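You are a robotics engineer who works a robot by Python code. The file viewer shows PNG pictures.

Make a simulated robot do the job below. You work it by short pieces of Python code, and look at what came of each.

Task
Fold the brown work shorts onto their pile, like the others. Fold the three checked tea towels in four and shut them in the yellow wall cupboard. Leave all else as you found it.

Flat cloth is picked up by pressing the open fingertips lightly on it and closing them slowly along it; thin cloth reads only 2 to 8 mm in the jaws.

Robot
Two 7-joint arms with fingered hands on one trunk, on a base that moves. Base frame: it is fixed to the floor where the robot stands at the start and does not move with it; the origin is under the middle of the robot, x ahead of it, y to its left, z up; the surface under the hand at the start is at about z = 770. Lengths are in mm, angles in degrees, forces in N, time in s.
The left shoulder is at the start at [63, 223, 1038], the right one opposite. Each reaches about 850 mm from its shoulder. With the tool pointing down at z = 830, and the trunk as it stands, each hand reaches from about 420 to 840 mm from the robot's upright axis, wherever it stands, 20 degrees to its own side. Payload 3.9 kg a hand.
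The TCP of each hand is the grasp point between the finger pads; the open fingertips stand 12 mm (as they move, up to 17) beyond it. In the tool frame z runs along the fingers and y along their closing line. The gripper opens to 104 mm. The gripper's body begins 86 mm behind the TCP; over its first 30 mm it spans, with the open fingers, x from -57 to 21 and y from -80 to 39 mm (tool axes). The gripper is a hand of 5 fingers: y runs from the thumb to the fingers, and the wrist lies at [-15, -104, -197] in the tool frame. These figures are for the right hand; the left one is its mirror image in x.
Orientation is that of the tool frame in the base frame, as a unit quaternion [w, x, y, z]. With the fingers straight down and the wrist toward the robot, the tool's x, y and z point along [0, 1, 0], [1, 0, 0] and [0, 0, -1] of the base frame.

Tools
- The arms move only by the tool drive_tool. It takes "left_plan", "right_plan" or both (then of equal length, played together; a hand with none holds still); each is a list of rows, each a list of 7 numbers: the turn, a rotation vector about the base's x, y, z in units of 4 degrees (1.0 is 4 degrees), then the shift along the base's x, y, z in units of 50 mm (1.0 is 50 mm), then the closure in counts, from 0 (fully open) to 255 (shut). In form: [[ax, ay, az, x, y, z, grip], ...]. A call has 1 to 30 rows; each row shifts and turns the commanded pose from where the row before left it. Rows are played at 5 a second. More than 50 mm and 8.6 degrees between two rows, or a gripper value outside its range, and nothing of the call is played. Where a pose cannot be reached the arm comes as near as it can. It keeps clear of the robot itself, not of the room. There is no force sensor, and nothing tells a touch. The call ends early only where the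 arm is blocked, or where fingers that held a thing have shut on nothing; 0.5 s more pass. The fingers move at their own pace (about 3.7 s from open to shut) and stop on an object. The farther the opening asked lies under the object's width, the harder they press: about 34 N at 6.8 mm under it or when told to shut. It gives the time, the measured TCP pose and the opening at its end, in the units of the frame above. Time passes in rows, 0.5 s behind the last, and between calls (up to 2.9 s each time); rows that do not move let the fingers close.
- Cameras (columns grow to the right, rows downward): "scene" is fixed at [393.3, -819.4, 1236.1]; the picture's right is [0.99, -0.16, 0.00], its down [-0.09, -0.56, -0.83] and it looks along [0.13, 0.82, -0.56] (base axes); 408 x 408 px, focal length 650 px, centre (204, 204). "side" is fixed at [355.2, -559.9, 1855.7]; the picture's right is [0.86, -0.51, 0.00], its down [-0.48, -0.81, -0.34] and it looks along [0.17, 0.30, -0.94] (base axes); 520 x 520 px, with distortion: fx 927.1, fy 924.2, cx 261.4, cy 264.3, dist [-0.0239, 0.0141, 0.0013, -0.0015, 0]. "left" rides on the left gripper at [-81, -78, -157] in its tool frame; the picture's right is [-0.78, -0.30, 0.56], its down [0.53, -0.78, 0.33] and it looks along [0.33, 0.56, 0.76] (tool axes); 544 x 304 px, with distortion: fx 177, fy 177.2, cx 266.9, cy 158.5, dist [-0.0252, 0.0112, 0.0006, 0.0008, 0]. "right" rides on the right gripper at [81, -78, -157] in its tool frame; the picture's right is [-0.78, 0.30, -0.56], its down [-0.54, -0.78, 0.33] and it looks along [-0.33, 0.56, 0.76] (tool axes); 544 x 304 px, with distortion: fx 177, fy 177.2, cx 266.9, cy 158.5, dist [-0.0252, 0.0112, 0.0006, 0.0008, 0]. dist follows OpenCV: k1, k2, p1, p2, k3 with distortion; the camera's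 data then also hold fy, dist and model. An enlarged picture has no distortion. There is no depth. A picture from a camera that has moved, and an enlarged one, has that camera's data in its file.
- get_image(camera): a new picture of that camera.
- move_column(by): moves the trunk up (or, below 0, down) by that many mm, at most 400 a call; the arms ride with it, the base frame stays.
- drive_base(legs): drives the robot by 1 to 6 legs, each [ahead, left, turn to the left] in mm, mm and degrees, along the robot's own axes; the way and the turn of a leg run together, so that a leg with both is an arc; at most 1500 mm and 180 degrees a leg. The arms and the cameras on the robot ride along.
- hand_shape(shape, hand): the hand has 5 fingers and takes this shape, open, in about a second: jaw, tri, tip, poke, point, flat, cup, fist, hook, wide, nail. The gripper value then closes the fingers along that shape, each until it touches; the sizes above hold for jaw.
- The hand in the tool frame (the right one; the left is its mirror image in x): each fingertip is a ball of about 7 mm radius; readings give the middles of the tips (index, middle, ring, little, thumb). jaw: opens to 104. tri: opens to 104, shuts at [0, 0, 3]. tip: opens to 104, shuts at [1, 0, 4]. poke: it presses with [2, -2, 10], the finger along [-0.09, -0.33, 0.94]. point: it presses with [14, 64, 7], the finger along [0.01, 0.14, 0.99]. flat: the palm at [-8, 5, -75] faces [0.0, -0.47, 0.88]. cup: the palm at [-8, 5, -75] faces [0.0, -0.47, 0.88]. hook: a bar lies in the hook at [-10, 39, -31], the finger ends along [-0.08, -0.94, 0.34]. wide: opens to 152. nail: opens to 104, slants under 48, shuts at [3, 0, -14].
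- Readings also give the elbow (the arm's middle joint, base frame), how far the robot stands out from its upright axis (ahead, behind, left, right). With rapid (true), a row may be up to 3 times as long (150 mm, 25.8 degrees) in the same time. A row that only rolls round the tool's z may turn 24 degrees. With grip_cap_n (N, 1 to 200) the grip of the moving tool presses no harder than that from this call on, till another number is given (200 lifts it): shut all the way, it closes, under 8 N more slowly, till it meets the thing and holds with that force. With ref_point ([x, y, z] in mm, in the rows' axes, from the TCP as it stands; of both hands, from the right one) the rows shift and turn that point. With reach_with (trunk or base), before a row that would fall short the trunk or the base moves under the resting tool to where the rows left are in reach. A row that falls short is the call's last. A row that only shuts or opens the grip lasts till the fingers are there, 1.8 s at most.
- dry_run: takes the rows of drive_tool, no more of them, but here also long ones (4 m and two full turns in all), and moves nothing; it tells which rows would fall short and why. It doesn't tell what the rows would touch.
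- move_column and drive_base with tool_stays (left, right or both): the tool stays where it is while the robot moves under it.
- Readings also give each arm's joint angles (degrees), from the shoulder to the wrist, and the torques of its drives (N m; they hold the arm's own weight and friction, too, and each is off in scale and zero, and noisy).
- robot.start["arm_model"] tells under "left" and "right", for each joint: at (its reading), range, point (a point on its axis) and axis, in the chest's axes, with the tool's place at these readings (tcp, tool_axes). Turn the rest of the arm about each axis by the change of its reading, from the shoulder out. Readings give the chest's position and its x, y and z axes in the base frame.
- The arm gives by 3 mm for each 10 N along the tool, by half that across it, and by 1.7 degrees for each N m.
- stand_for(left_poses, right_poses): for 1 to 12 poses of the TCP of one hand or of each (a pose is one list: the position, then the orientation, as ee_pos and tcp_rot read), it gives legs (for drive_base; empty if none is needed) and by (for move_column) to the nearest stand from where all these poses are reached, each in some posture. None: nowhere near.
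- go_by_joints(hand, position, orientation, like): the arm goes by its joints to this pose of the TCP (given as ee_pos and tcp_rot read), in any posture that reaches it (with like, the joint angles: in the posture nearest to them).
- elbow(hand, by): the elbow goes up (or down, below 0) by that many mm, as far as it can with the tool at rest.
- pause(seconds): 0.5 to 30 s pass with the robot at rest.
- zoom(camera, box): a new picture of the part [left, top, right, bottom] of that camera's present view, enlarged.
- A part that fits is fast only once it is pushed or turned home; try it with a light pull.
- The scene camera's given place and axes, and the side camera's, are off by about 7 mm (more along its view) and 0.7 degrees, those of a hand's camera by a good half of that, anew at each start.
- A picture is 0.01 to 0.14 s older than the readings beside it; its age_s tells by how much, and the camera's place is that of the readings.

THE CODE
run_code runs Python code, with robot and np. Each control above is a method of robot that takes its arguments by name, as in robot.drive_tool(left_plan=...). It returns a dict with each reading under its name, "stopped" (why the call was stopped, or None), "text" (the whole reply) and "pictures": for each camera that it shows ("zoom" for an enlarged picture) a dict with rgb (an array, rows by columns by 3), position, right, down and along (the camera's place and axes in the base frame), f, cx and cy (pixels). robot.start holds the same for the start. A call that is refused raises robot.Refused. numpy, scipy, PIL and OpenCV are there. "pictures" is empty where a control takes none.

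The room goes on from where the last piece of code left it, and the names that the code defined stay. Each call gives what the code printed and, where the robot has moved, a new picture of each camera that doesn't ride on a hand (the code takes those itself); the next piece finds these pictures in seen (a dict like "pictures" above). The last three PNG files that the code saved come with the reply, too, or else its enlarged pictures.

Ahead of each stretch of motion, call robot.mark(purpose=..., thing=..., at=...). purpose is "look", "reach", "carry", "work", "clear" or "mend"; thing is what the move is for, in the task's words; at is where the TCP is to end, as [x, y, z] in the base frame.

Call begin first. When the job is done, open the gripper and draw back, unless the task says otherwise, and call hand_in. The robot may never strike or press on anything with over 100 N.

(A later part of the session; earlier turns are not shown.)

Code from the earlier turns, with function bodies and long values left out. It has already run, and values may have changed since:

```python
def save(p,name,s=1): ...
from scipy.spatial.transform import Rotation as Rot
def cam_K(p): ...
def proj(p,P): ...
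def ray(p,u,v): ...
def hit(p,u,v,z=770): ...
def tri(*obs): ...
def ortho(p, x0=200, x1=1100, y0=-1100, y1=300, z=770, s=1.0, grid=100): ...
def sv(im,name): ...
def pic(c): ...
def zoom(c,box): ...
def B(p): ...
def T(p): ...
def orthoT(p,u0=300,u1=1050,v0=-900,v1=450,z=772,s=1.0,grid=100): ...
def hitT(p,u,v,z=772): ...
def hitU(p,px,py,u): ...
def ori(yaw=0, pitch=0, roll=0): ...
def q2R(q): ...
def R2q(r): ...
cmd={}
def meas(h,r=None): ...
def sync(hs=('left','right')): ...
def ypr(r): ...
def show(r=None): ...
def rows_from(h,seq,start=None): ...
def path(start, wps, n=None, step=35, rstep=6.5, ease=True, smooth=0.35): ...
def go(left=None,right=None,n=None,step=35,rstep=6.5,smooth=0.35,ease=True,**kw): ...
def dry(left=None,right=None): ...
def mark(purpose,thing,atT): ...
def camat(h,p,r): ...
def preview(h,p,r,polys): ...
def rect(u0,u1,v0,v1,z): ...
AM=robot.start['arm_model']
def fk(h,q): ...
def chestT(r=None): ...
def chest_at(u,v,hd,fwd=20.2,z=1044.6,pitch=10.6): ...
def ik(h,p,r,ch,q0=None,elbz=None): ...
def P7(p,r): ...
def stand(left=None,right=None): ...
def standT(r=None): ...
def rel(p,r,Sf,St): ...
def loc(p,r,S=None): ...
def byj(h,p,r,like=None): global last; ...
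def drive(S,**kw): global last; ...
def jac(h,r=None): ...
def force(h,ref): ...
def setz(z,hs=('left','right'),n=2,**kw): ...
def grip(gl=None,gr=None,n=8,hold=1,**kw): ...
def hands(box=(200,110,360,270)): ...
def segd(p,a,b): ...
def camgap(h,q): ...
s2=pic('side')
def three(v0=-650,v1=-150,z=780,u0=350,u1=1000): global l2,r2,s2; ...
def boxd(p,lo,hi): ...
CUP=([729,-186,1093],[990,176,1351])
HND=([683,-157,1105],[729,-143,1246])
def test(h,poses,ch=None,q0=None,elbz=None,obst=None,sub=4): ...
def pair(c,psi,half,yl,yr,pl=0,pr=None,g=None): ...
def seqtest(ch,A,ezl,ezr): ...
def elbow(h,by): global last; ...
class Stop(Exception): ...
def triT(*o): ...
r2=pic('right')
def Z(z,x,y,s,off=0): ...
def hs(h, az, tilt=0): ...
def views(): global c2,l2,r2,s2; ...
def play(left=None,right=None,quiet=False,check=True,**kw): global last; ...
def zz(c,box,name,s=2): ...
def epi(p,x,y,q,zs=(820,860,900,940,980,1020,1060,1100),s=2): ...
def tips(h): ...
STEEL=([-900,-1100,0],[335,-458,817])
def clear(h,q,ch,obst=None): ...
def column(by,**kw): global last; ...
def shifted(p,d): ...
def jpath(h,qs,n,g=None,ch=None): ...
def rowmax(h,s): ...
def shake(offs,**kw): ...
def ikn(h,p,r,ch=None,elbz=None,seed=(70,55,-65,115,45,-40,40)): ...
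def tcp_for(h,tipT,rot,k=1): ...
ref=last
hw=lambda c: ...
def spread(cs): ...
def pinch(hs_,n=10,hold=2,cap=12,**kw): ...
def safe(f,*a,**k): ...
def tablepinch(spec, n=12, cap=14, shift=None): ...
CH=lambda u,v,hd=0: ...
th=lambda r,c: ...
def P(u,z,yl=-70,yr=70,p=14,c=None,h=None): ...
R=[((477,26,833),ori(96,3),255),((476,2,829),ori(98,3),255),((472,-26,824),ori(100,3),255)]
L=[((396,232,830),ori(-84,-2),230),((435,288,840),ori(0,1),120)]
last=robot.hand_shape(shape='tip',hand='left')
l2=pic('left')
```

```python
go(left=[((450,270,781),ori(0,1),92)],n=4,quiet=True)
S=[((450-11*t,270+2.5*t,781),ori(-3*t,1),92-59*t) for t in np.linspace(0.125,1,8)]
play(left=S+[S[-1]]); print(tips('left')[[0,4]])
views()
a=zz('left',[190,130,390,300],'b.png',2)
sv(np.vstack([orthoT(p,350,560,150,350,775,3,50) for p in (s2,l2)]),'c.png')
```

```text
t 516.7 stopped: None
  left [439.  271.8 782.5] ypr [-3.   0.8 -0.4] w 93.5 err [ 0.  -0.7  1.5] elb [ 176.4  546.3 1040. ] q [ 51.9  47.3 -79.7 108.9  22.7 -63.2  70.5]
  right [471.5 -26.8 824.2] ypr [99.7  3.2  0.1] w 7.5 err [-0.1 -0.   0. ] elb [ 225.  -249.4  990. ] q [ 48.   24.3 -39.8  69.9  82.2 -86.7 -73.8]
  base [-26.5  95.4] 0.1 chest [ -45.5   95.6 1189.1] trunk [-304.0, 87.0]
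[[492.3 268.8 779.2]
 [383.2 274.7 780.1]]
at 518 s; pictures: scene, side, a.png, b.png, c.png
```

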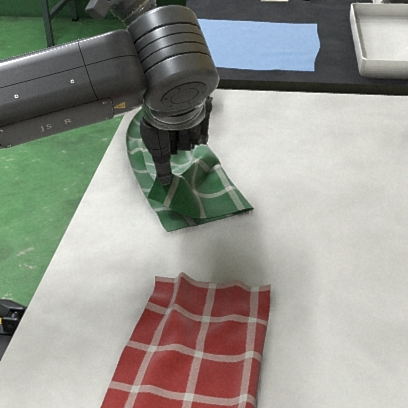

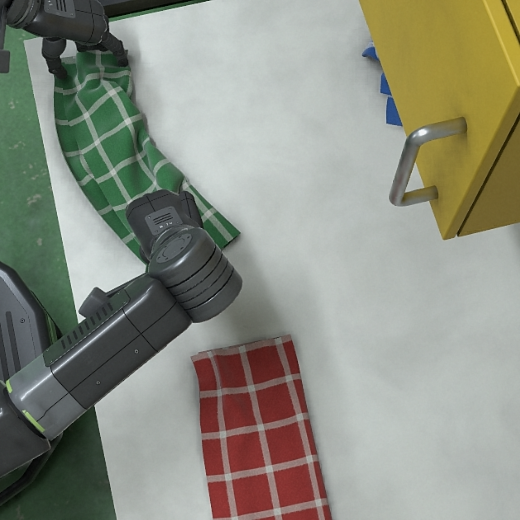

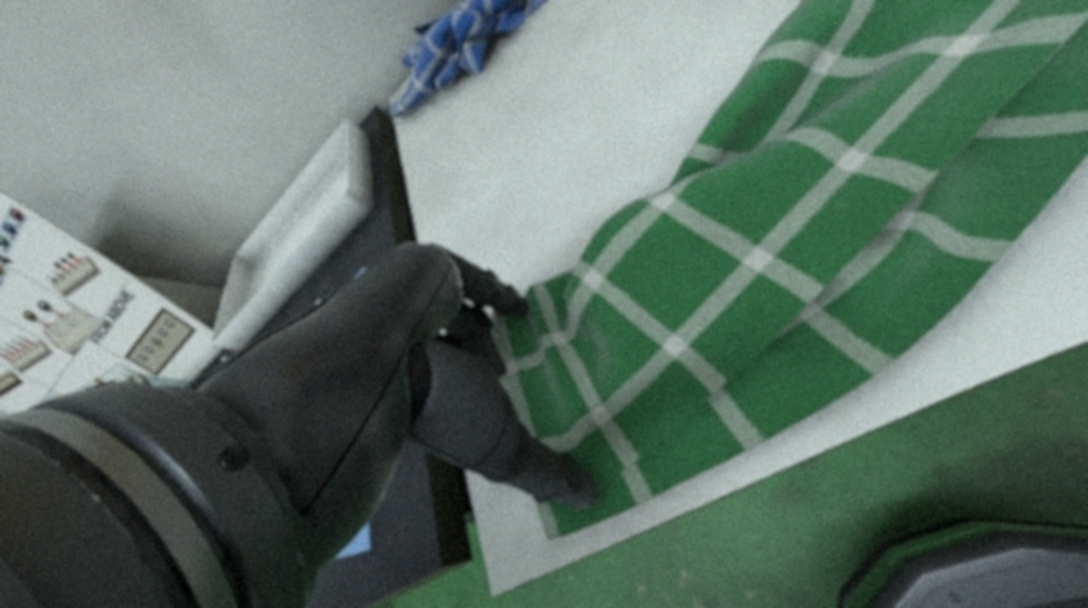

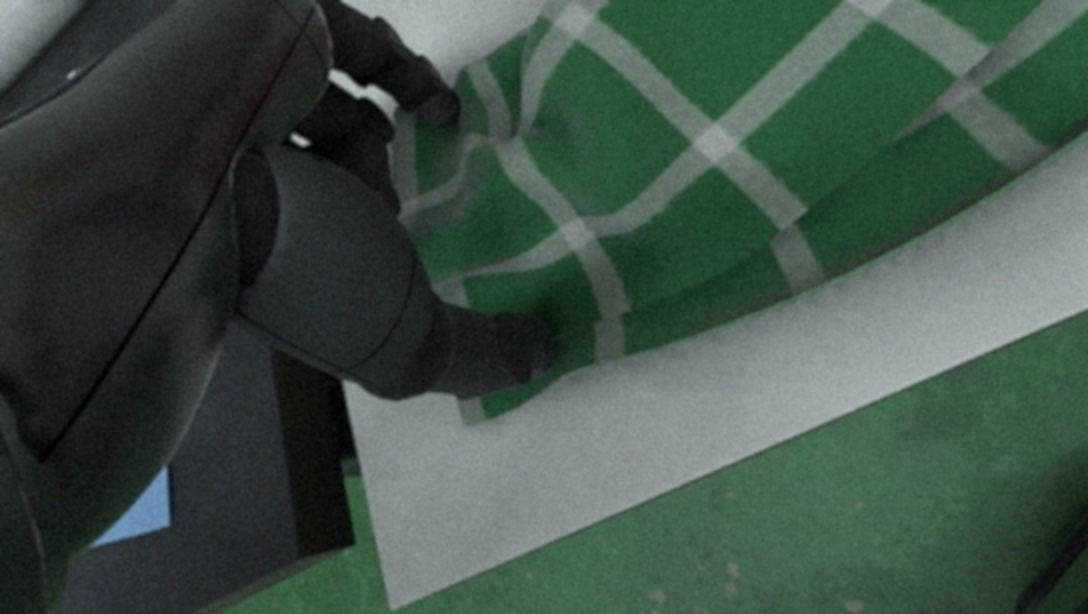

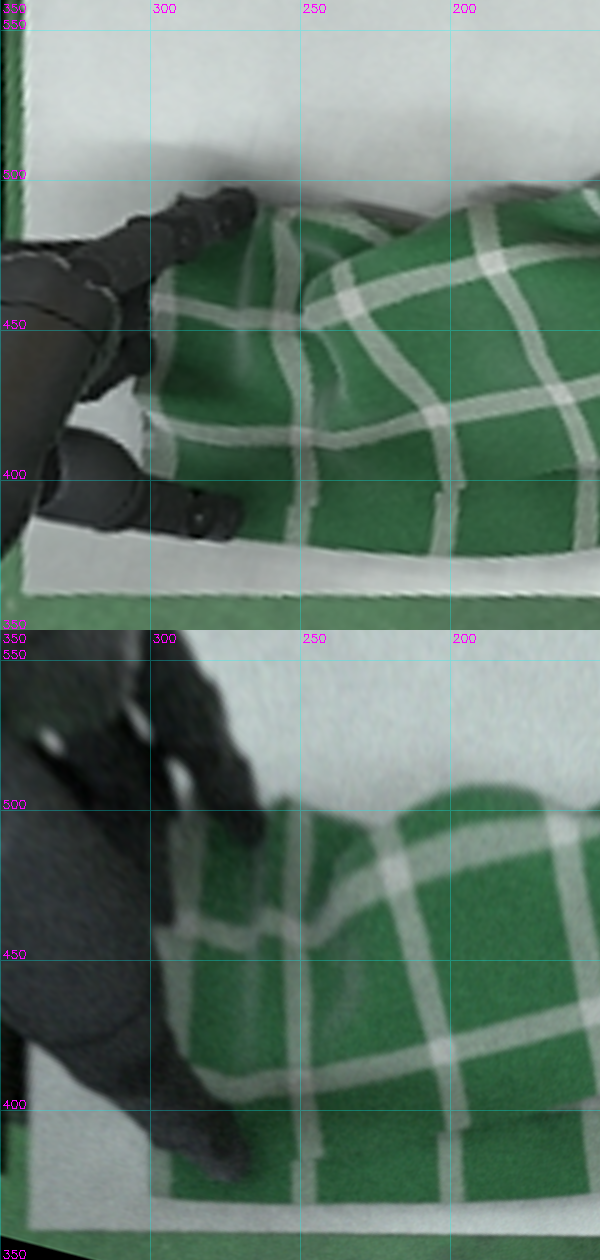

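```python
views()
a=zz('left',[190,130,390,300],'b.png',2)
sv(np.vstack([orthoT(p,350,620,-120,350,775,2,50) for p in (s2,l2)]),'c.png')
print(force('left',ref) if False else '')
```

```text
at 520 s; pictures: a.png, b.png, c.png
```

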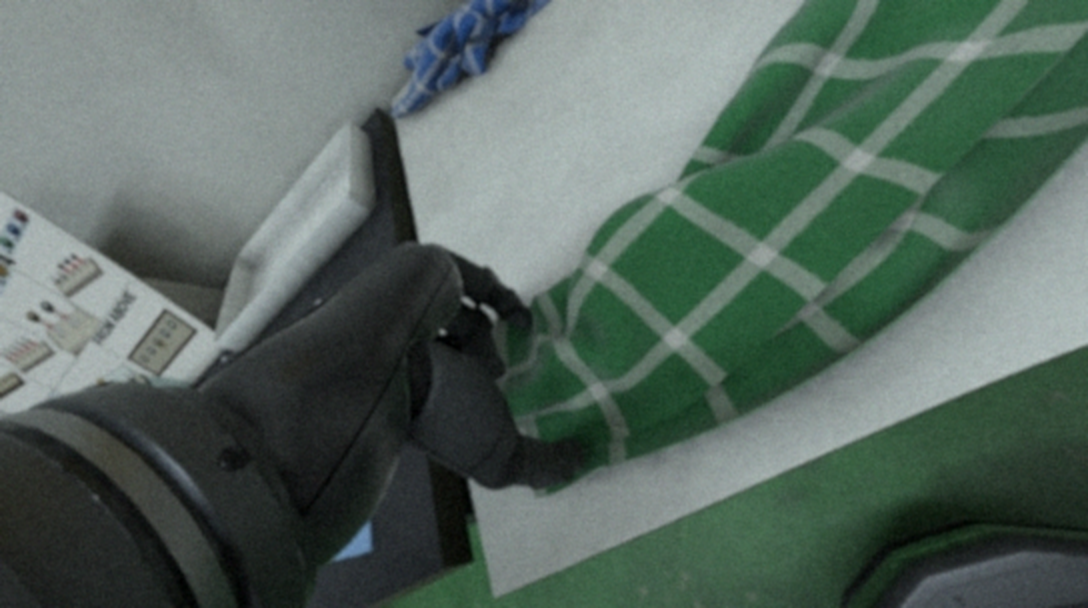

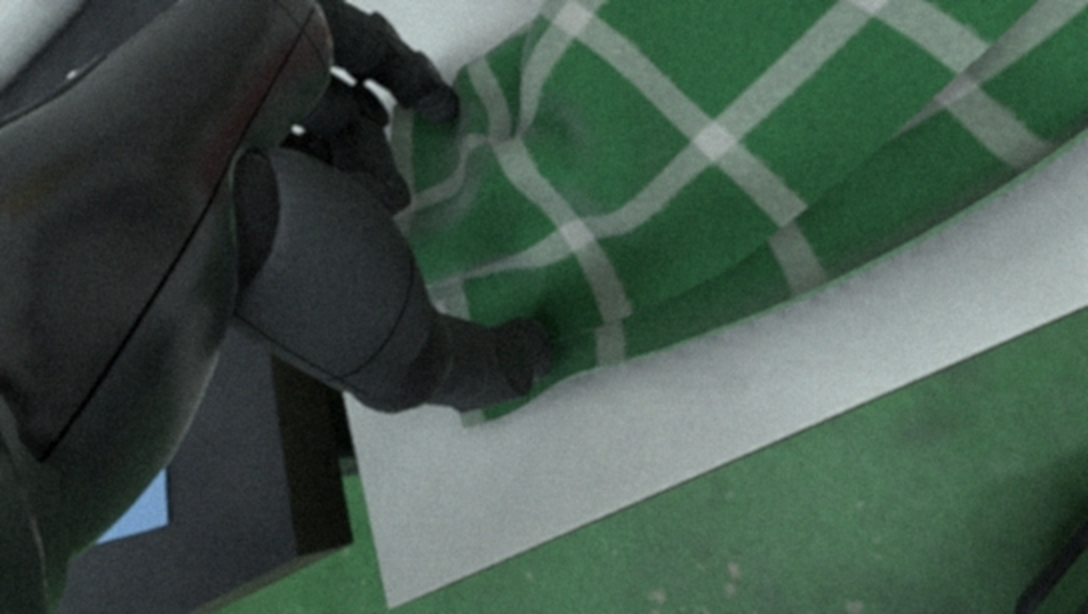

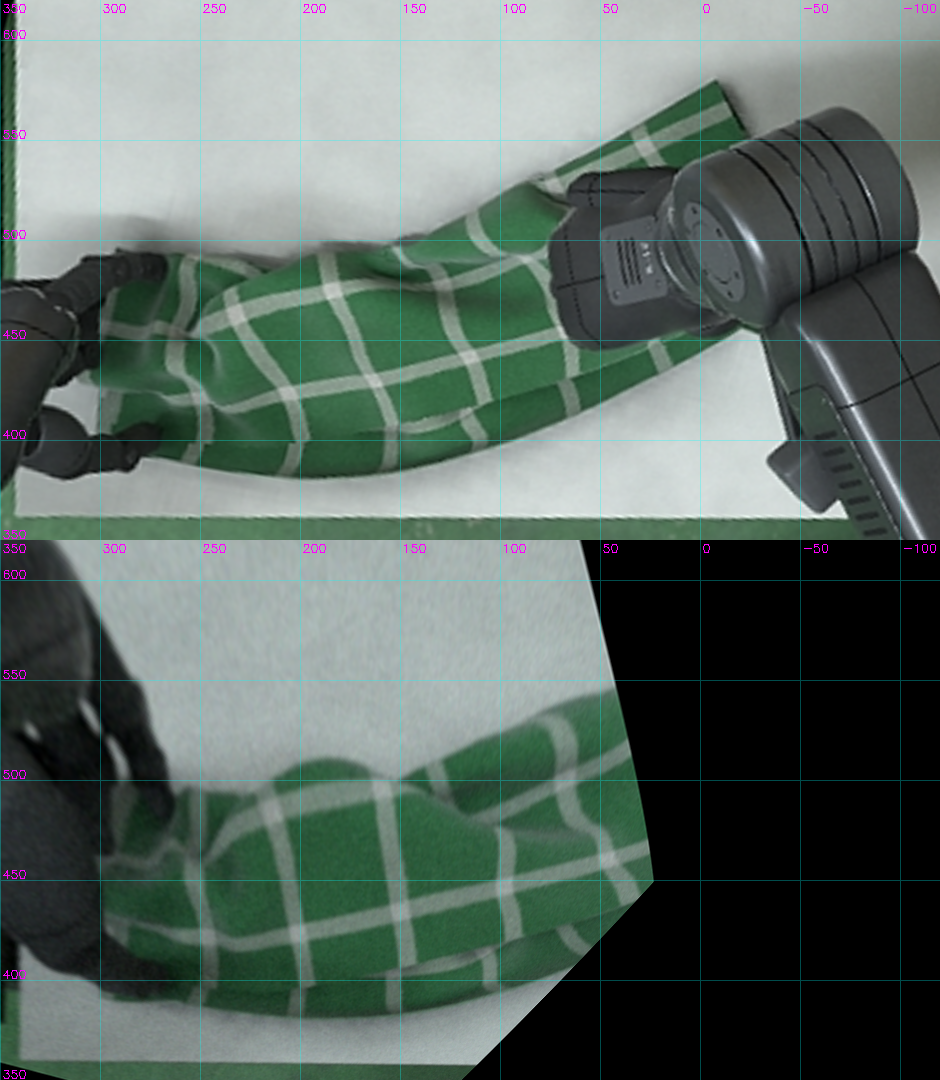

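```python
r=robot.get_image(camera='scene'); print(r.keys()); print(r['text'][:600])
```

```text
dict_keys(['stopped', 'text', 'taken', 'pictures'])
taken
at 520 s; pictures: none, as the robot has not moved
```

```python
a=zz('right',[200,140,330,260],'a.png',2); c=zz('scene',[130,130,270,250],'b.png',2)
for y,p in ((100,3),(110,0),(110,-12),(120,-10)):
    for ez in (None,1060):
        test('right',[((468,-20,800),ori(y,p),255)],ch=CH(-26.5,95.4),elbz=ez)
```

```text
r [468. -20. 800.] e 0.0 q [ 47.  23. -41.  67.  81. -85. -77.] elb [ 220. -240.  984.] cam 59 cup/table [149  72]
   r [468. -20. 800.] e 0.0 q [ 64.  32. -78.  67. 110. -65. -79.] elb [ 249. -282. 1060.] cam 81 cup/table [149  72]
   r [468. -20. 800.] e 0.0 q [ 51.  20. -44.  62.  81. -90. -85.] elb [ 237. -226.  996.] cam 49 cup/table [144  73]
   r [468. -20. 800.] e 0.0 q [ 65.  28. -77.  62. 107. -73. -86.] elb [ 261. -261. 1060.] cam 74 cup/table [144  73]
   r [468. -20. 800.] e 0.0 q [ 52.  20. -50.  68.  72. -89. -76.] elb [ 241. -224. 1001.] cam 53 cup/table [146  74]
   r [468. -20. 800.] e 0.0 q [ 65.  26. -76.  68.  92. -75. -74.] elb [ 264. -253. 1060.] cam 75 cup/table [146  74]
   r [468. -20. 800.] e 0.0 q [ 54.  19. -51.  64.  75. -93. -87.] elb [ 249. -216. 1007.] cam 44 cup/table [142  74]
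   r [468. -20. 800.] e 0.0 q [ 66.  24. -76.  64.  95. -79. -86.] elb [ 269. -242. 1060.] cam 65 cup/table [142  74]
at 520 s; pictures: a.png, b.png
```

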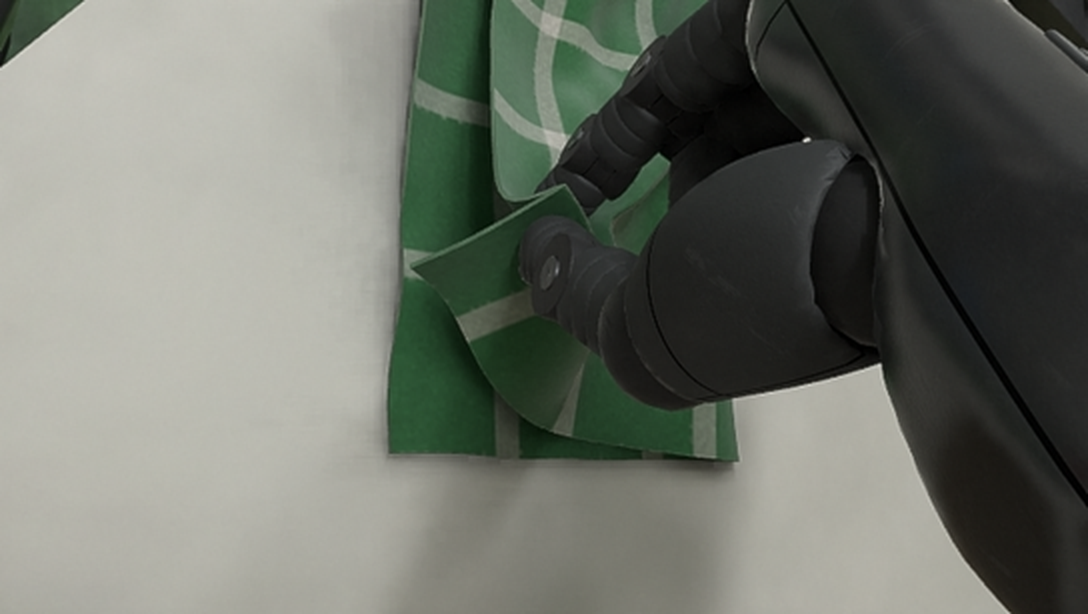

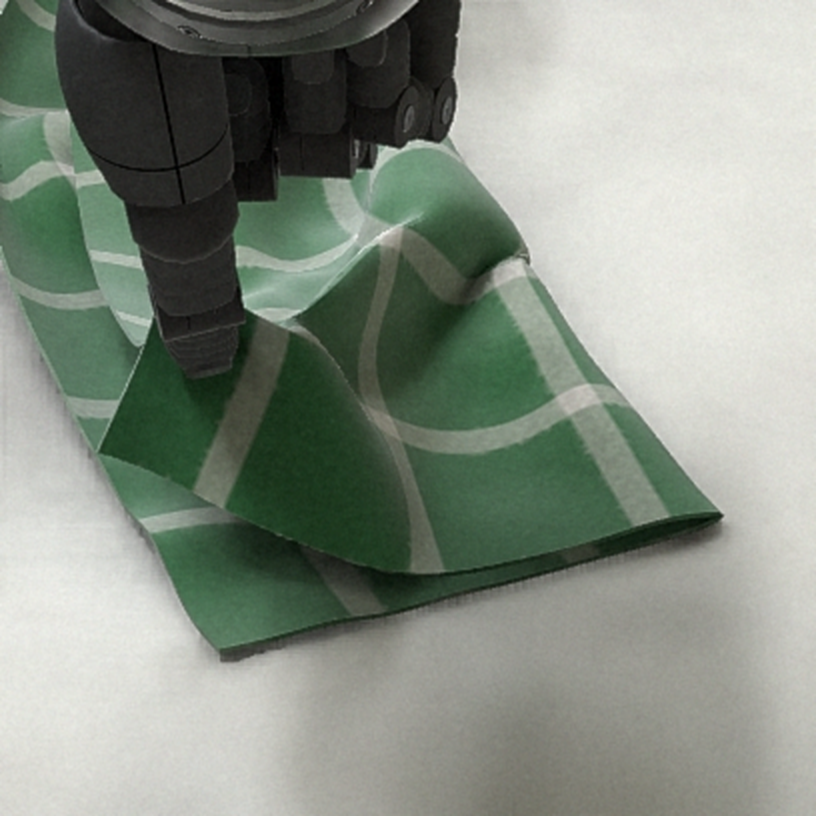

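```python
mark('work','green tea towel',(453,-15,784))
R=[((464,-29,809),ori(112,-9),255),((455,-19,792),ori(116,-6),255),((453,-15,785),ori(116,0),255)]
safe(go,right=R,n=7)
a=zz('right',[200,140,330,260],'a.png',2); c=zz('scene',[130,130,270,250],'b.png',2)
```

```text
t 522.1 stopped: None
  left [439.9 272.5 783.1] ypr [-3.   1.  -0.3] w 73.0 err [ 0.9 -0.   2.1] elb [ 176.1  547.3 1040. ] q [ 51.9  47.4 -79.7 109.   22.5 -63.1  70.5]
  right [453.  -14.6 785.5] ypr [116.1   0.1   0.1] w 7.5 err [0.  0.4 0.5] elb [ 234.8 -225.7  989. ] q [ 49.4  20.1 -45.7  63.4  80.8 -91.1 -88.5]
  base [-26.4  95.4] 0.1 chest [ -45.1   95.8 1189.2] trunk [-304.0, 87.0]
at 522 s; pictures: scene, side, a.png, b.png
```

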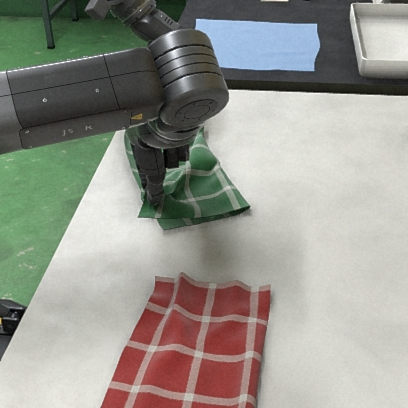

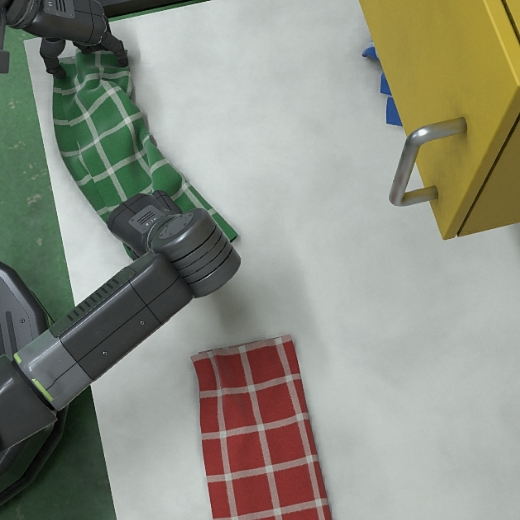

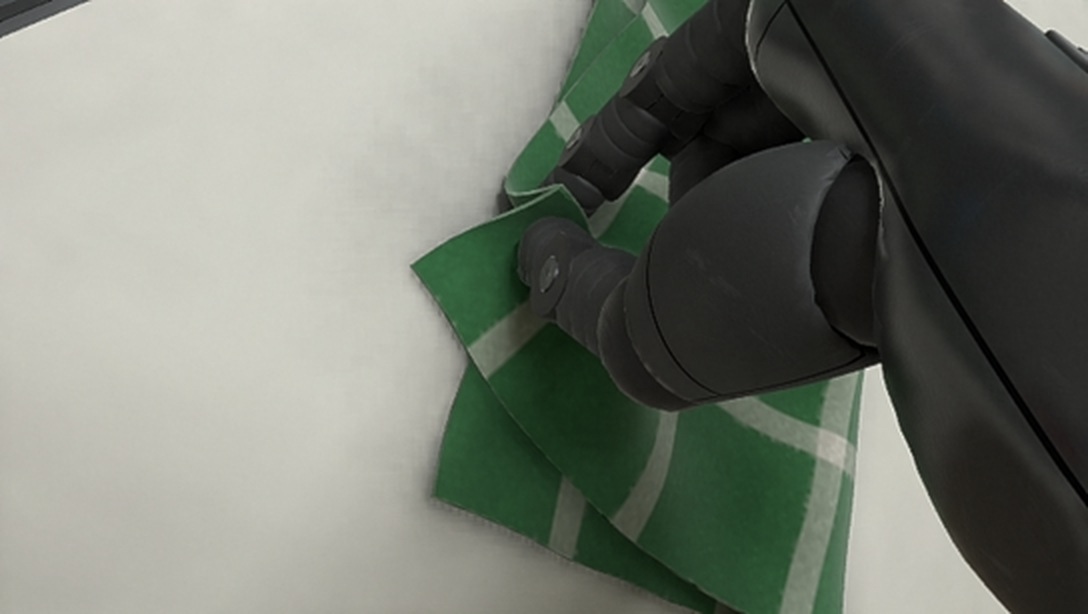

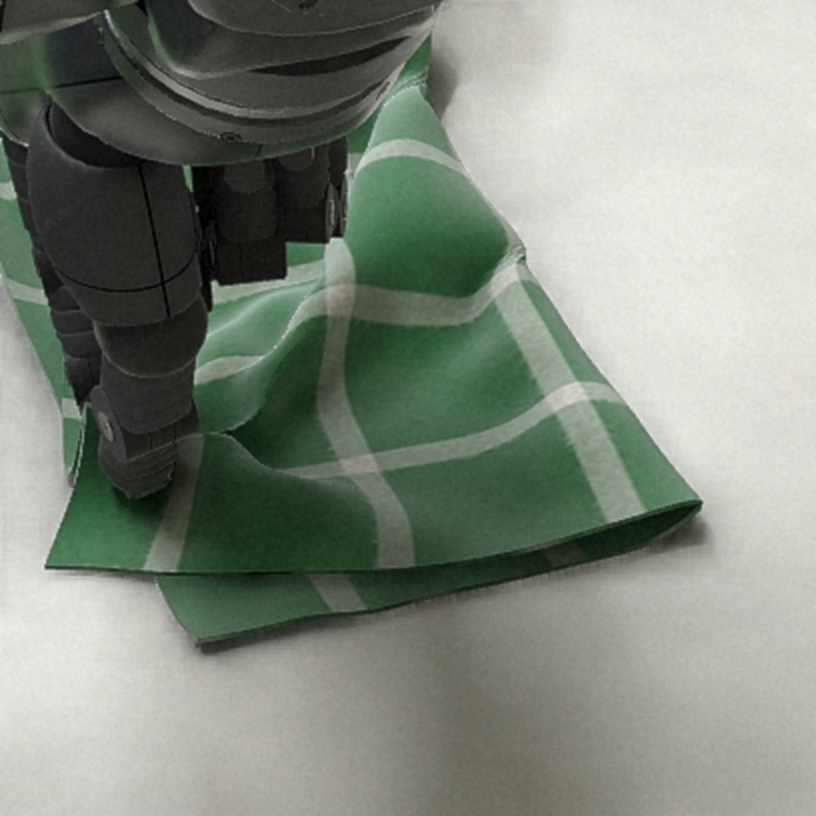

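```python
safe(go,right=[((461,-11,786),ori(116,1),255),((462,-10,781.5),ori(116,1),255)],n=4,quiet=True)
d=np.array([np.sin(np.radians(26)),-np.cos(np.radians(26)),0])
S=[(np.array([462,-10,781.5])+d*14*t,ori(116,1),235-70*t) for t in np.linspace(0.125,1,8)]
safe(play,right=S+[S[-1]]); print(tips('right')[[0,4]])
a=zz('right',[200,140,330,260],'a.png',2); c=zz('scene',[130,130,270,250],'b.png',2)
```

```text
t 525.6 stopped: None
  left [440.  272.3 783. ] ypr [-3.   0.9  0.1] w 73.2 err [ 1.  -0.2  2. ] elb [ 177.6  545.7 1040. ] q [ 52.1  47.2 -79.7 108.9  22.6 -63.6  70.3]
  right [468.4 -22.9 781.6] ypr [116.1   0.6  -0. ] w 28.5 err [ 0.3 -0.3  0.1] elb [ 244.  -217.9  996. ] q [ 51.5  18.6 -45.4  56.7  81.1 -91.4 -92.8]
  base [-26.4  95.4] 0.1 chest [ -45.2   95.7 1189.1] trunk [-304.0, 87.0]
[[462.2 -15.2 781.8]
 [473.6 -35.3 781.5]]
at 526 s; pictures: scene, side, a.png, b.png
```

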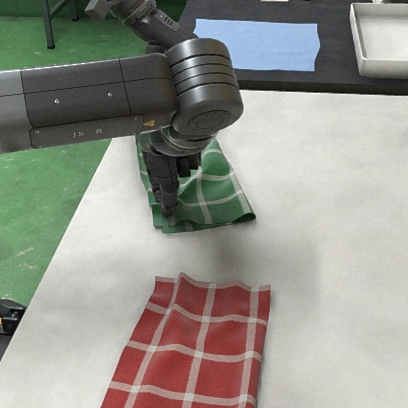

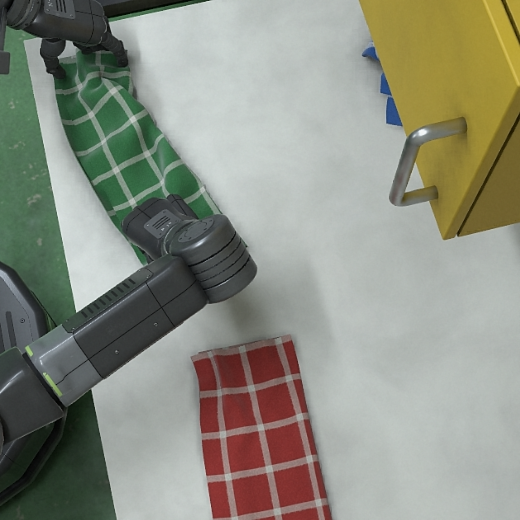

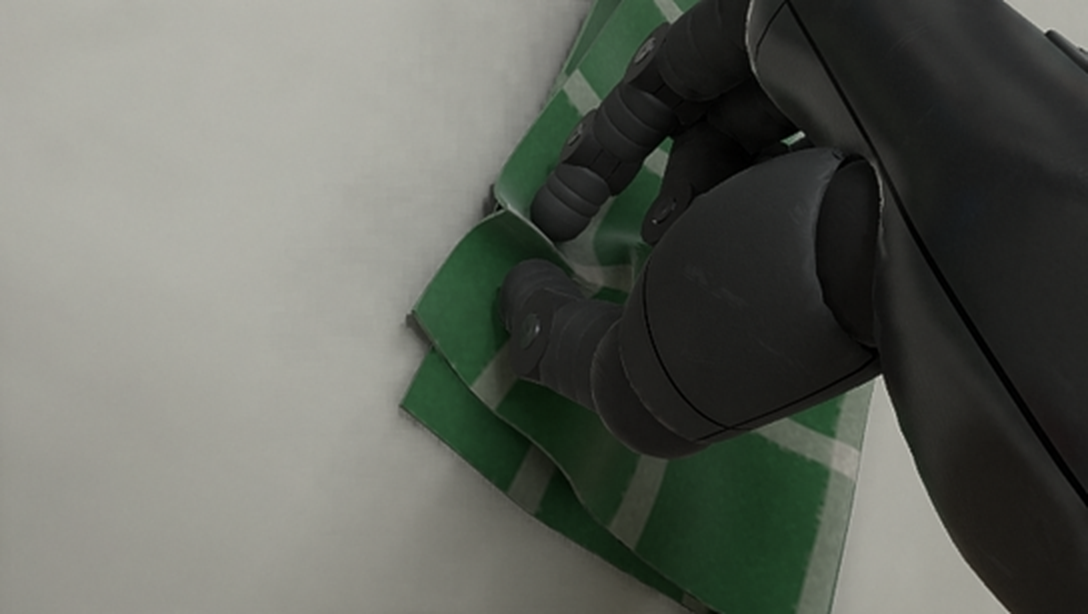

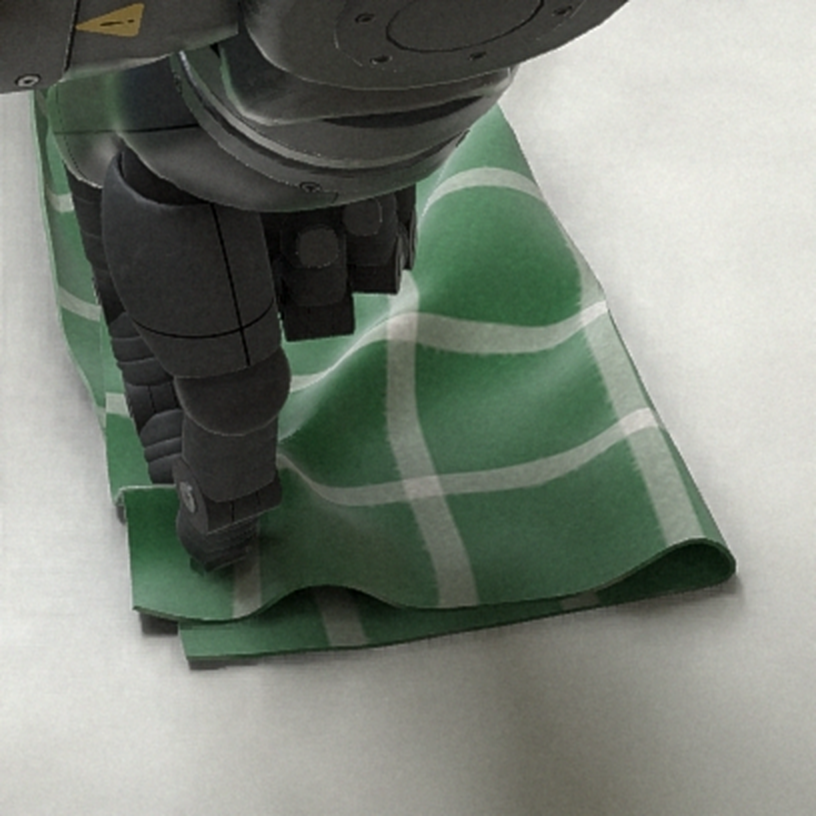

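```python
mark('clear','green tea towel',(470,110,850))
pr=cmd['right'][0].copy(); pl=cmd['left'][0].copy()
SR=[(pr+d*5*t+[0,0,0.7],ori(116,1),165-35*t) for t in np.linspace(0.25,1,4)]
SL=[(pl+np.array([-9,0,0.7])*t,ori(-3,1),33-33*t) for t in np.linspace(0.25,1,4)]
SR+=[SR[-1]]; SL+=[SL[-1]]
SR+=path(SR[-1],[(SR[-1][0]+[0,0,25],ori(116,1),125),((465,-60,860),ori(100,3),60)],7)
SL+=path(SL[-1],[(SL[-1][0]+[0,0,25],ori(-3,1),0),((440,270,860),ori(-3,8),0)],7)
safe(play,left=SL,right=SR)
views()
sv(np.vstack([orthoT(p,350,620,-120,350,775,2,50) for p in (s2,r2)]),'c.png')
```

```text
t 529.2 stopped: None
  left [440.3 270.1 859.8] ypr [-3.1  8.1 -0. ] w 94.5 err [ 0.3  0.1 -0.2] elb [ 173.9  562.3 1063. ] q [ 55.7  51.1 -76.9 120.1  20.6 -70.   72.5]
  right [465.2 -60.  860.5] ypr [100.2   3.2  -0.2] w 78.5 err [0.2 0.  0.5] elb [ 218.9 -275.1 1001. ] q [ 48.4  29.  -36.8  75.1  84.9 -91.3 -72.3]
  base [-26.4  95.4] 0.1 chest [ -45.1   95.9 1189.7] trunk [-304.0, 87.0]
at 530 s; pictures: scene, side, a.png, b.png, c.png
```

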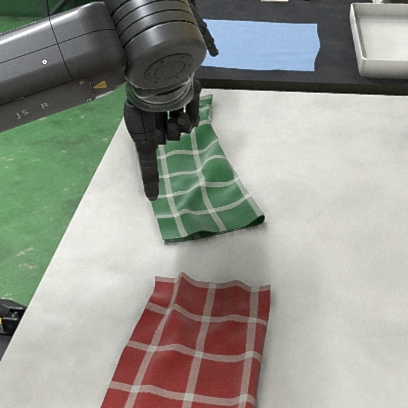

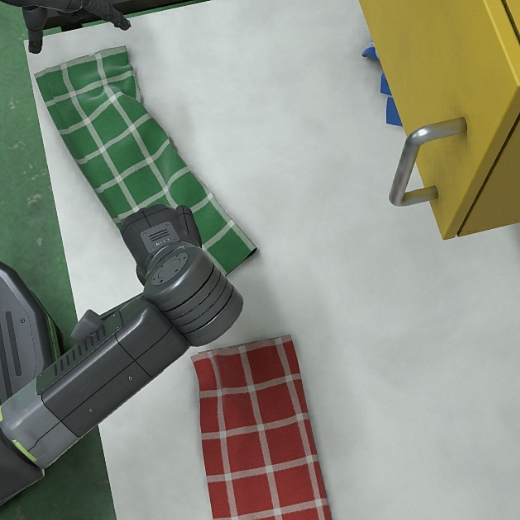

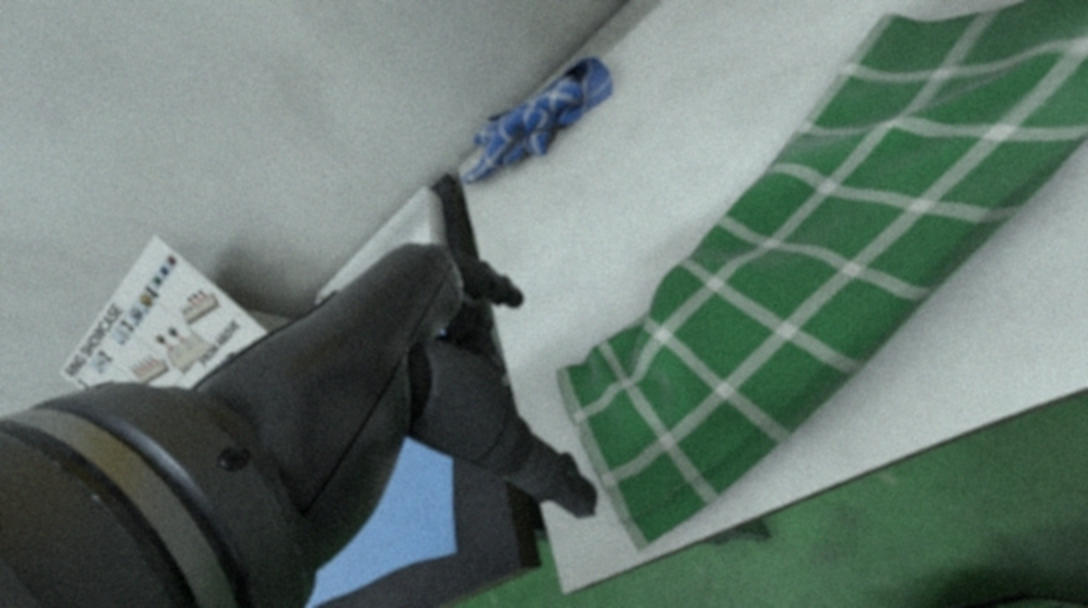

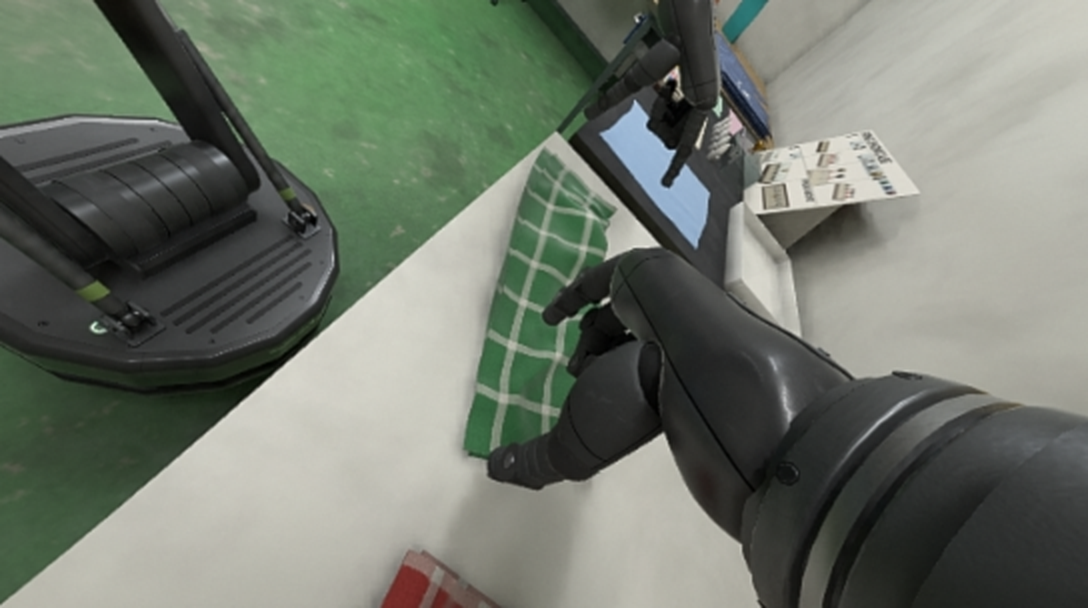

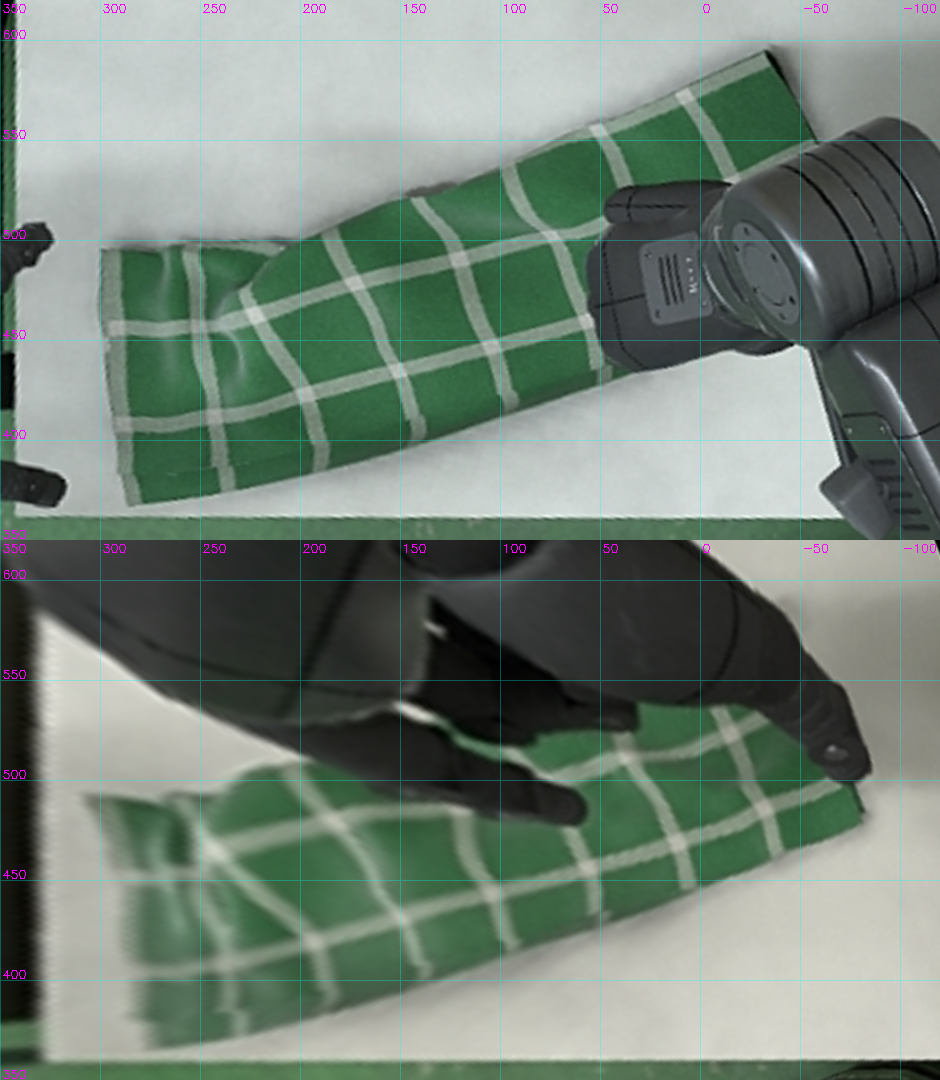

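```python
a=zz('left',[222,20,322,100],'a.png',2)
sv(orthoT(a,700,1020,30,370,785,2.5,50),'c.png')
b=zz('side',[350,30,420,140],'b.png',1)
print(CUP,HND,STEEL)
```

```text
([729, -186, 1093], [990, 176, 1351]) ([683, -157, 1105], [729, -143, 1246]) ([-900, -1100, 0], [335, -458, 817])
at 533 s; pictures: a.png, c.png, b.png
```

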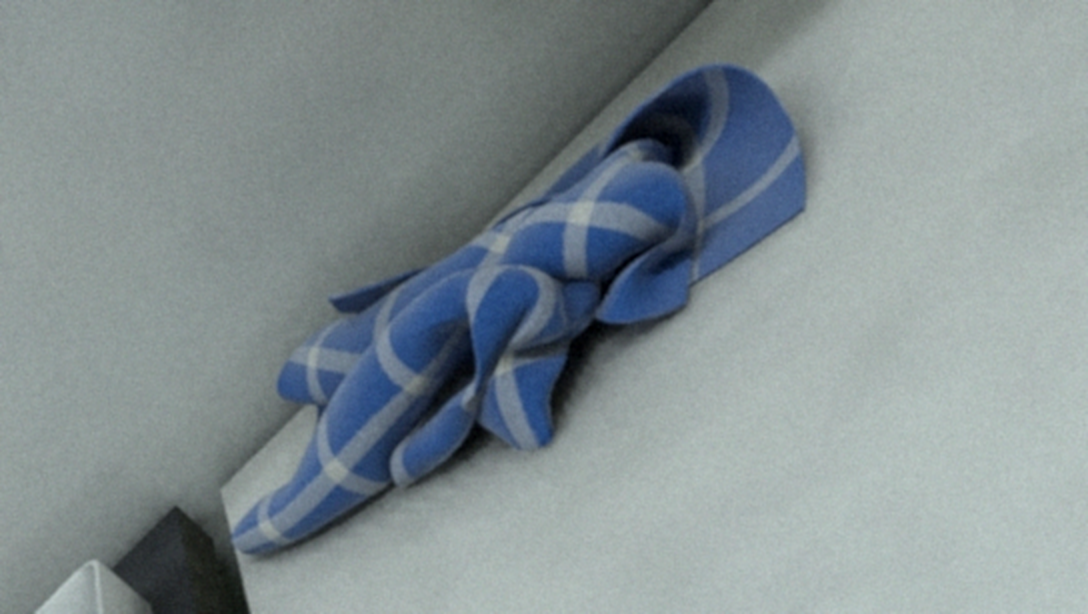

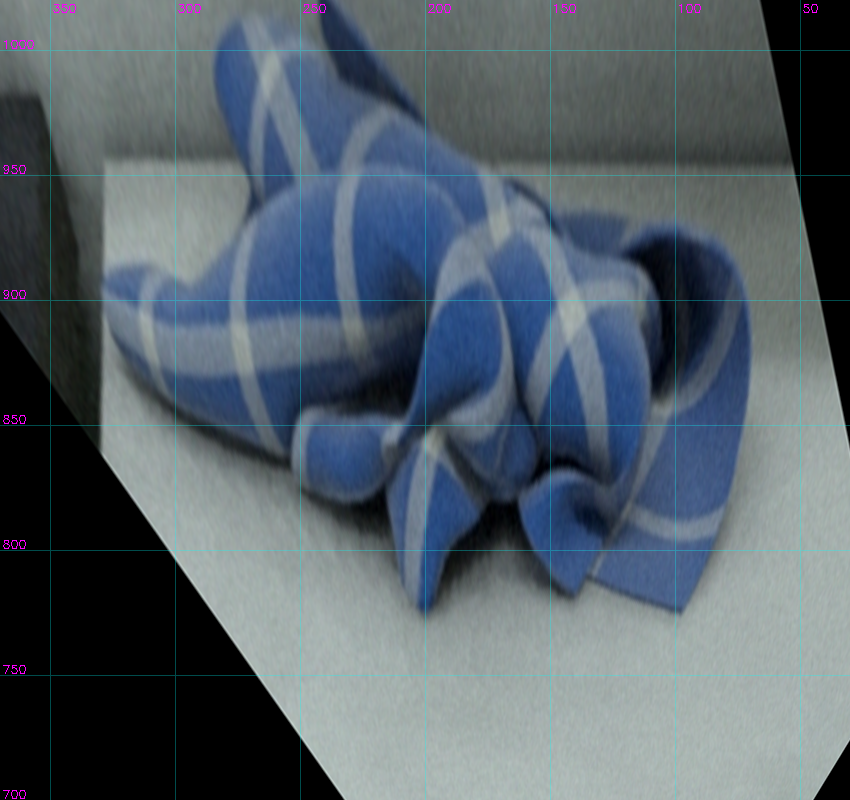

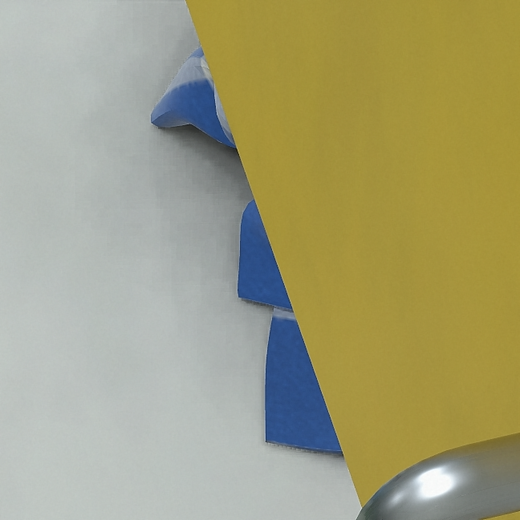

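```python
HG=np.array([729.,176.]); hr=np.array([-39.,-326.])
def hpos(th,z=1180):
    t=np.radians(th); return np.array([HG[0]+hr[0]*np.cos(t)+hr[1]*np.sin(t),HG[1]-hr[0]*np.sin(t)+hr[1]*np.cos(t),z])
def shake_l(yaw,tilt=0):
    R=Rot.from_matrix(np.array([[0,0,-1],[0,1,0],[1,0,0]]).T)
    return Rot.from_euler('z',yaw,degrees=True)*Rot.from_euler('y',tilt,degrees=True)*R
def dpose(th,yaw,deep=15,z=1185):
    r=shake_l(yaw); return (hpos(th,z)+r.apply([0,0,deep]),r,0)
for S in [(110,20,0),(60,40,0),(130,-40,0)]:
    print(S); ch=CH(*S)
    test('left',[((480,200,1050),ori(-25,50),0),(hpos(0,1185)+[-70,25,0],shake_l(-22),0)]+[dpose(t,-22-t*0.42) for t in (0,30,60,90,110,130)],ch=ch)
```

```text
(110, 20, 0)
   l [ 480.  200. 1050.] e 33.5 q [ 114.   87. -145.  142.  -62.  -33.  132.] elb [ 159.  572. 1183.] cam 107 cup/table [190 170]
   l [ 620. -125. 1185.] e 30.0 q [  73.  -14.  -78.   89.  -26. -113.  163.] elb [ 425.  144. 1093.] cam 107 cup/table [112 222]
   l [ 704. -156. 1185.] e 0.0 q [ 76. -20. -75.  65. -24. -96. 168.] elb [ 418.  112. 1114.] cam 107 cup/table [ 23 257]
   l [ 545.  -95. 1185.] e 0.0 q [  63.   -6.  -75.  115.  -32. -113.  151.] elb [ 415.  189. 1040.] cam 107 cup/table [ 65 200]
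   l [ 437.   36. 1185.] e 54.0 q [  42.   -1.  -76.  142.  -59. -113.  129.] elb [344. 219. 943.] cam 107 cup/table [230 104]
   l [ 411.  202. 1185.] e 104.4 q [-64.  70.  60. 142.  -1.   8. 170.] elb [  45.  559. 1140.] cam 107 cup/table [240  93]
   l [ 442.  310. 1185.] e 56.4 q [-64.  58.  62. 139.  -3.  11. 170.] elb [ -12.  533. 1114.] cam 107 cup/table [310 278]
   l [ 508.  401. 1185.] e 22.2 q [-64.  74.  64. 108.   3.  37. 170.] elb [  63.  565. 1149.] cam 107 cup/table [341 269]
(60, 40, 0)
   l [ 480.  200. 1050.] e 8.0 q [ 117.   68. -145.  142.  -39.  -51.  122.] elb [ 203.  566. 1230.] cam 107 cup/table [227 162]
   l [ 620. -125. 1185.] e 0.0 q [  79.  -17.  -80.   75.  -18. -105.  170.] elb [ 379.  151. 1124.] cam 107 cup/table [112 268]
   l [ 704. -156. 1185.] e 17.0 q [ 80. -21. -76.  55. -18. -84. 170.] elb [ 372.  129. 1135.] cam 107 cup/table [ 29 284]
   l [ 545.  -95. 1185.] e 0.0 q [  74.   -5.  -79.  105.  -20. -108.  163.] elb [ 387.  216. 1091.] cam 107 cup/table [ 65 239]
   l [ 437.   36. 1185.] e 22.7 q [  61.   13.  -75.  142.  -28. -112.  150.] elb [ 359.  320. 1028.] cam 107 cup/table [230 145]
   l [ 411.  202. 1185.] e 75.3 q [-26.  80.  23. 142.  -1. -10. 170.] elb [  70.  589. 1133.] cam 107 cup/table [255 182]
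   l [ 442.  310. 1185.] e 40.4 q [-43.  66.  51. 137.  96. -16.  75.] elb [   2.  570. 1092.] cam 107 cup/table [314 291]
   l [ 508.  401. 1185.] e 0.0 q [ -5.  65.  27. 105. 131. -42.  36.] elb [  80.  566. 1057.] cam 107 cup/table [348 286]
(130, -40, 0)
   l [ 480.  200. 1050.] e 23.5 q [-16. 121. -33. 142. -80. -60. 161.] elb [ 213.  473. 1333.] cam 107 cup/table [172 170]
   l [ 620. -125. 1185.] e 146.6 q [-64. 145.  80. 128.  30. -71. 170.] elb [ 404.  357. 1300.] cam 107 cup/table [122 211]
   l [ 704. -156. 1185.] e 171.6 q [-64. 145.  76. 116.  30. -55. 170.] elb [ 404.  357. 1299.] cam 107 cup/table [ 61 392]
   l [ 545.  -95. 1185.] e 151.0 q [-64. 145.  84. 138.  31. -80. 170.] elb [ 403.  357. 1302.] cam 107 cup/table [ 87 393]
   l [ 437.   36. 1185.] e 125.0 q [ -64.  143.  110.  142.   69. -102.  170.] elb [ 395.  365. 1307.] cam 107 cup/table [203 394]
   l [ 411.  202. 1185.] e 113.7 q [-64.  53.  60. 142.  -6.  18. 170.] elb [ -15.  457. 1103.] cam 107 cup/table [240 188]
   l [ 442.  310. 1185.] e 41.4 q [-64.  52.  65. 130.  -4.  27. 170.] elb [ -20.  454. 1103.] cam 107 cup/table [320 265]
   l [ 508.  401. 1185.] e 30.3 q [-64.  72.  65.  98.   2.  49. 170.] elb [  73.  502. 1145.] cam 107 cup/table [339 261]
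at 533 s; pictures: none, as the robot has not moved
```

```python
RG=np.array(AM['left']['range'],float)
def hsr(az,tilt,flip):
    R=Rot.from_matrix(np.array([[0,0,-1],[0,1,0],[1,0,0]]).T) if not flip else Rot.from_matrix(np.array([[0,0,1],[0,-1,0],[1,0,0]]).T)
    return Rot.from_euler('z',az,degrees=True)*Rot.from_euler('y',tilt,degrees=True)*R
def sweep(S,flip,tilt,az0,k,q0,ths=(0,20,40,60,80,100,115),pr=False,z=1185):
    ch=CH(*S); q=np.array(q0,float); em=0; mg=999; cg=999
    for th in ths:
        r=hsr(az0-k*th,tilt,flip); p=hpos(th,z)+r.apply([0,0,12])
        q,e,pts=ik('left',p,r,ch,q); em=max(em,e); m=min((q-RG[:,0]).min(),(RG[:,1]-q).min()); mg=min(mg,m); cg=min(cg,camgap('left',q))
        if pr: print('   ',th,np.round(p),round(e),np.round(q),np.round(pts[3]),round(camgap('left',q)))
    return round(em),round(mg),round(cg)
res=[]
for S in [(-26,95,0),(20,20,0),(60,-40,0),(-20,-20,0),(100,-60,0)]:
  for flip,q0 in ((0,[76,-10,-75,65,-24,-90,160]),(1,[90,10,-70,60,110,-30,-30])):
    for tilt in (0,25,45):
      for az0,k in ((0,0.5),(-25,0.4),(0,0.8),(15,0.6)):
        res.append((sweep(S,flip,tilt,az0,k,q0,ths=(0,30,60,90,115)),S,flip,tilt,az0,k))
res.sort(key=lambda x:(x[0][0]>2,-x[0][1]))
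for r_ in res[:15]: print(r_)
```

```text
((0, 12, 107), (-20, -20, 0), 1, 0, 15, 0.6)
((0, 11, 92), (-20, -20, 0), 1, 25, 15, 0.6)
((0, 10, 107), (20, 20, 0), 1, 0, 0, 0.5)
((0, 10, 91), (20, 20, 0), 1, 25, 0, 0.5)
((0, 6, 67), (20, 20, 0), 1, 45, 0, 0.5)
((0, 5, 107), (20, 20, 0), 1, 0, -25, 0.4)
((0, 5, 96), (20, 20, 0), 1, 25, 15, 0.6)
((0, 5, 69), (20, 20, 0), 1, 45, 15, 0.6)
((0, 5, 72), (60, -40, 0), 1, 45, 15, 0.6)
((0, 4, 107), (20, 20, 0), 1, 0, 15, 0.6)
((0, 4, 88), (-20, -20, 0), 1, 25, 0, 0.5)
((0, 3, 95), (60, -40, 0), 1, 25, 15, 0.6)
((0, 3, 72), (100, -60, 0), 1, 45, 15, 0.6)
((0, 2, 89), (20, 20, 0), 1, 25, -25, 0.4)
((0, 2, 80), (60, -40, 0), 1, 0, 0, 0.5)
at 533 s; pictures: none, as the robot has not moved
```

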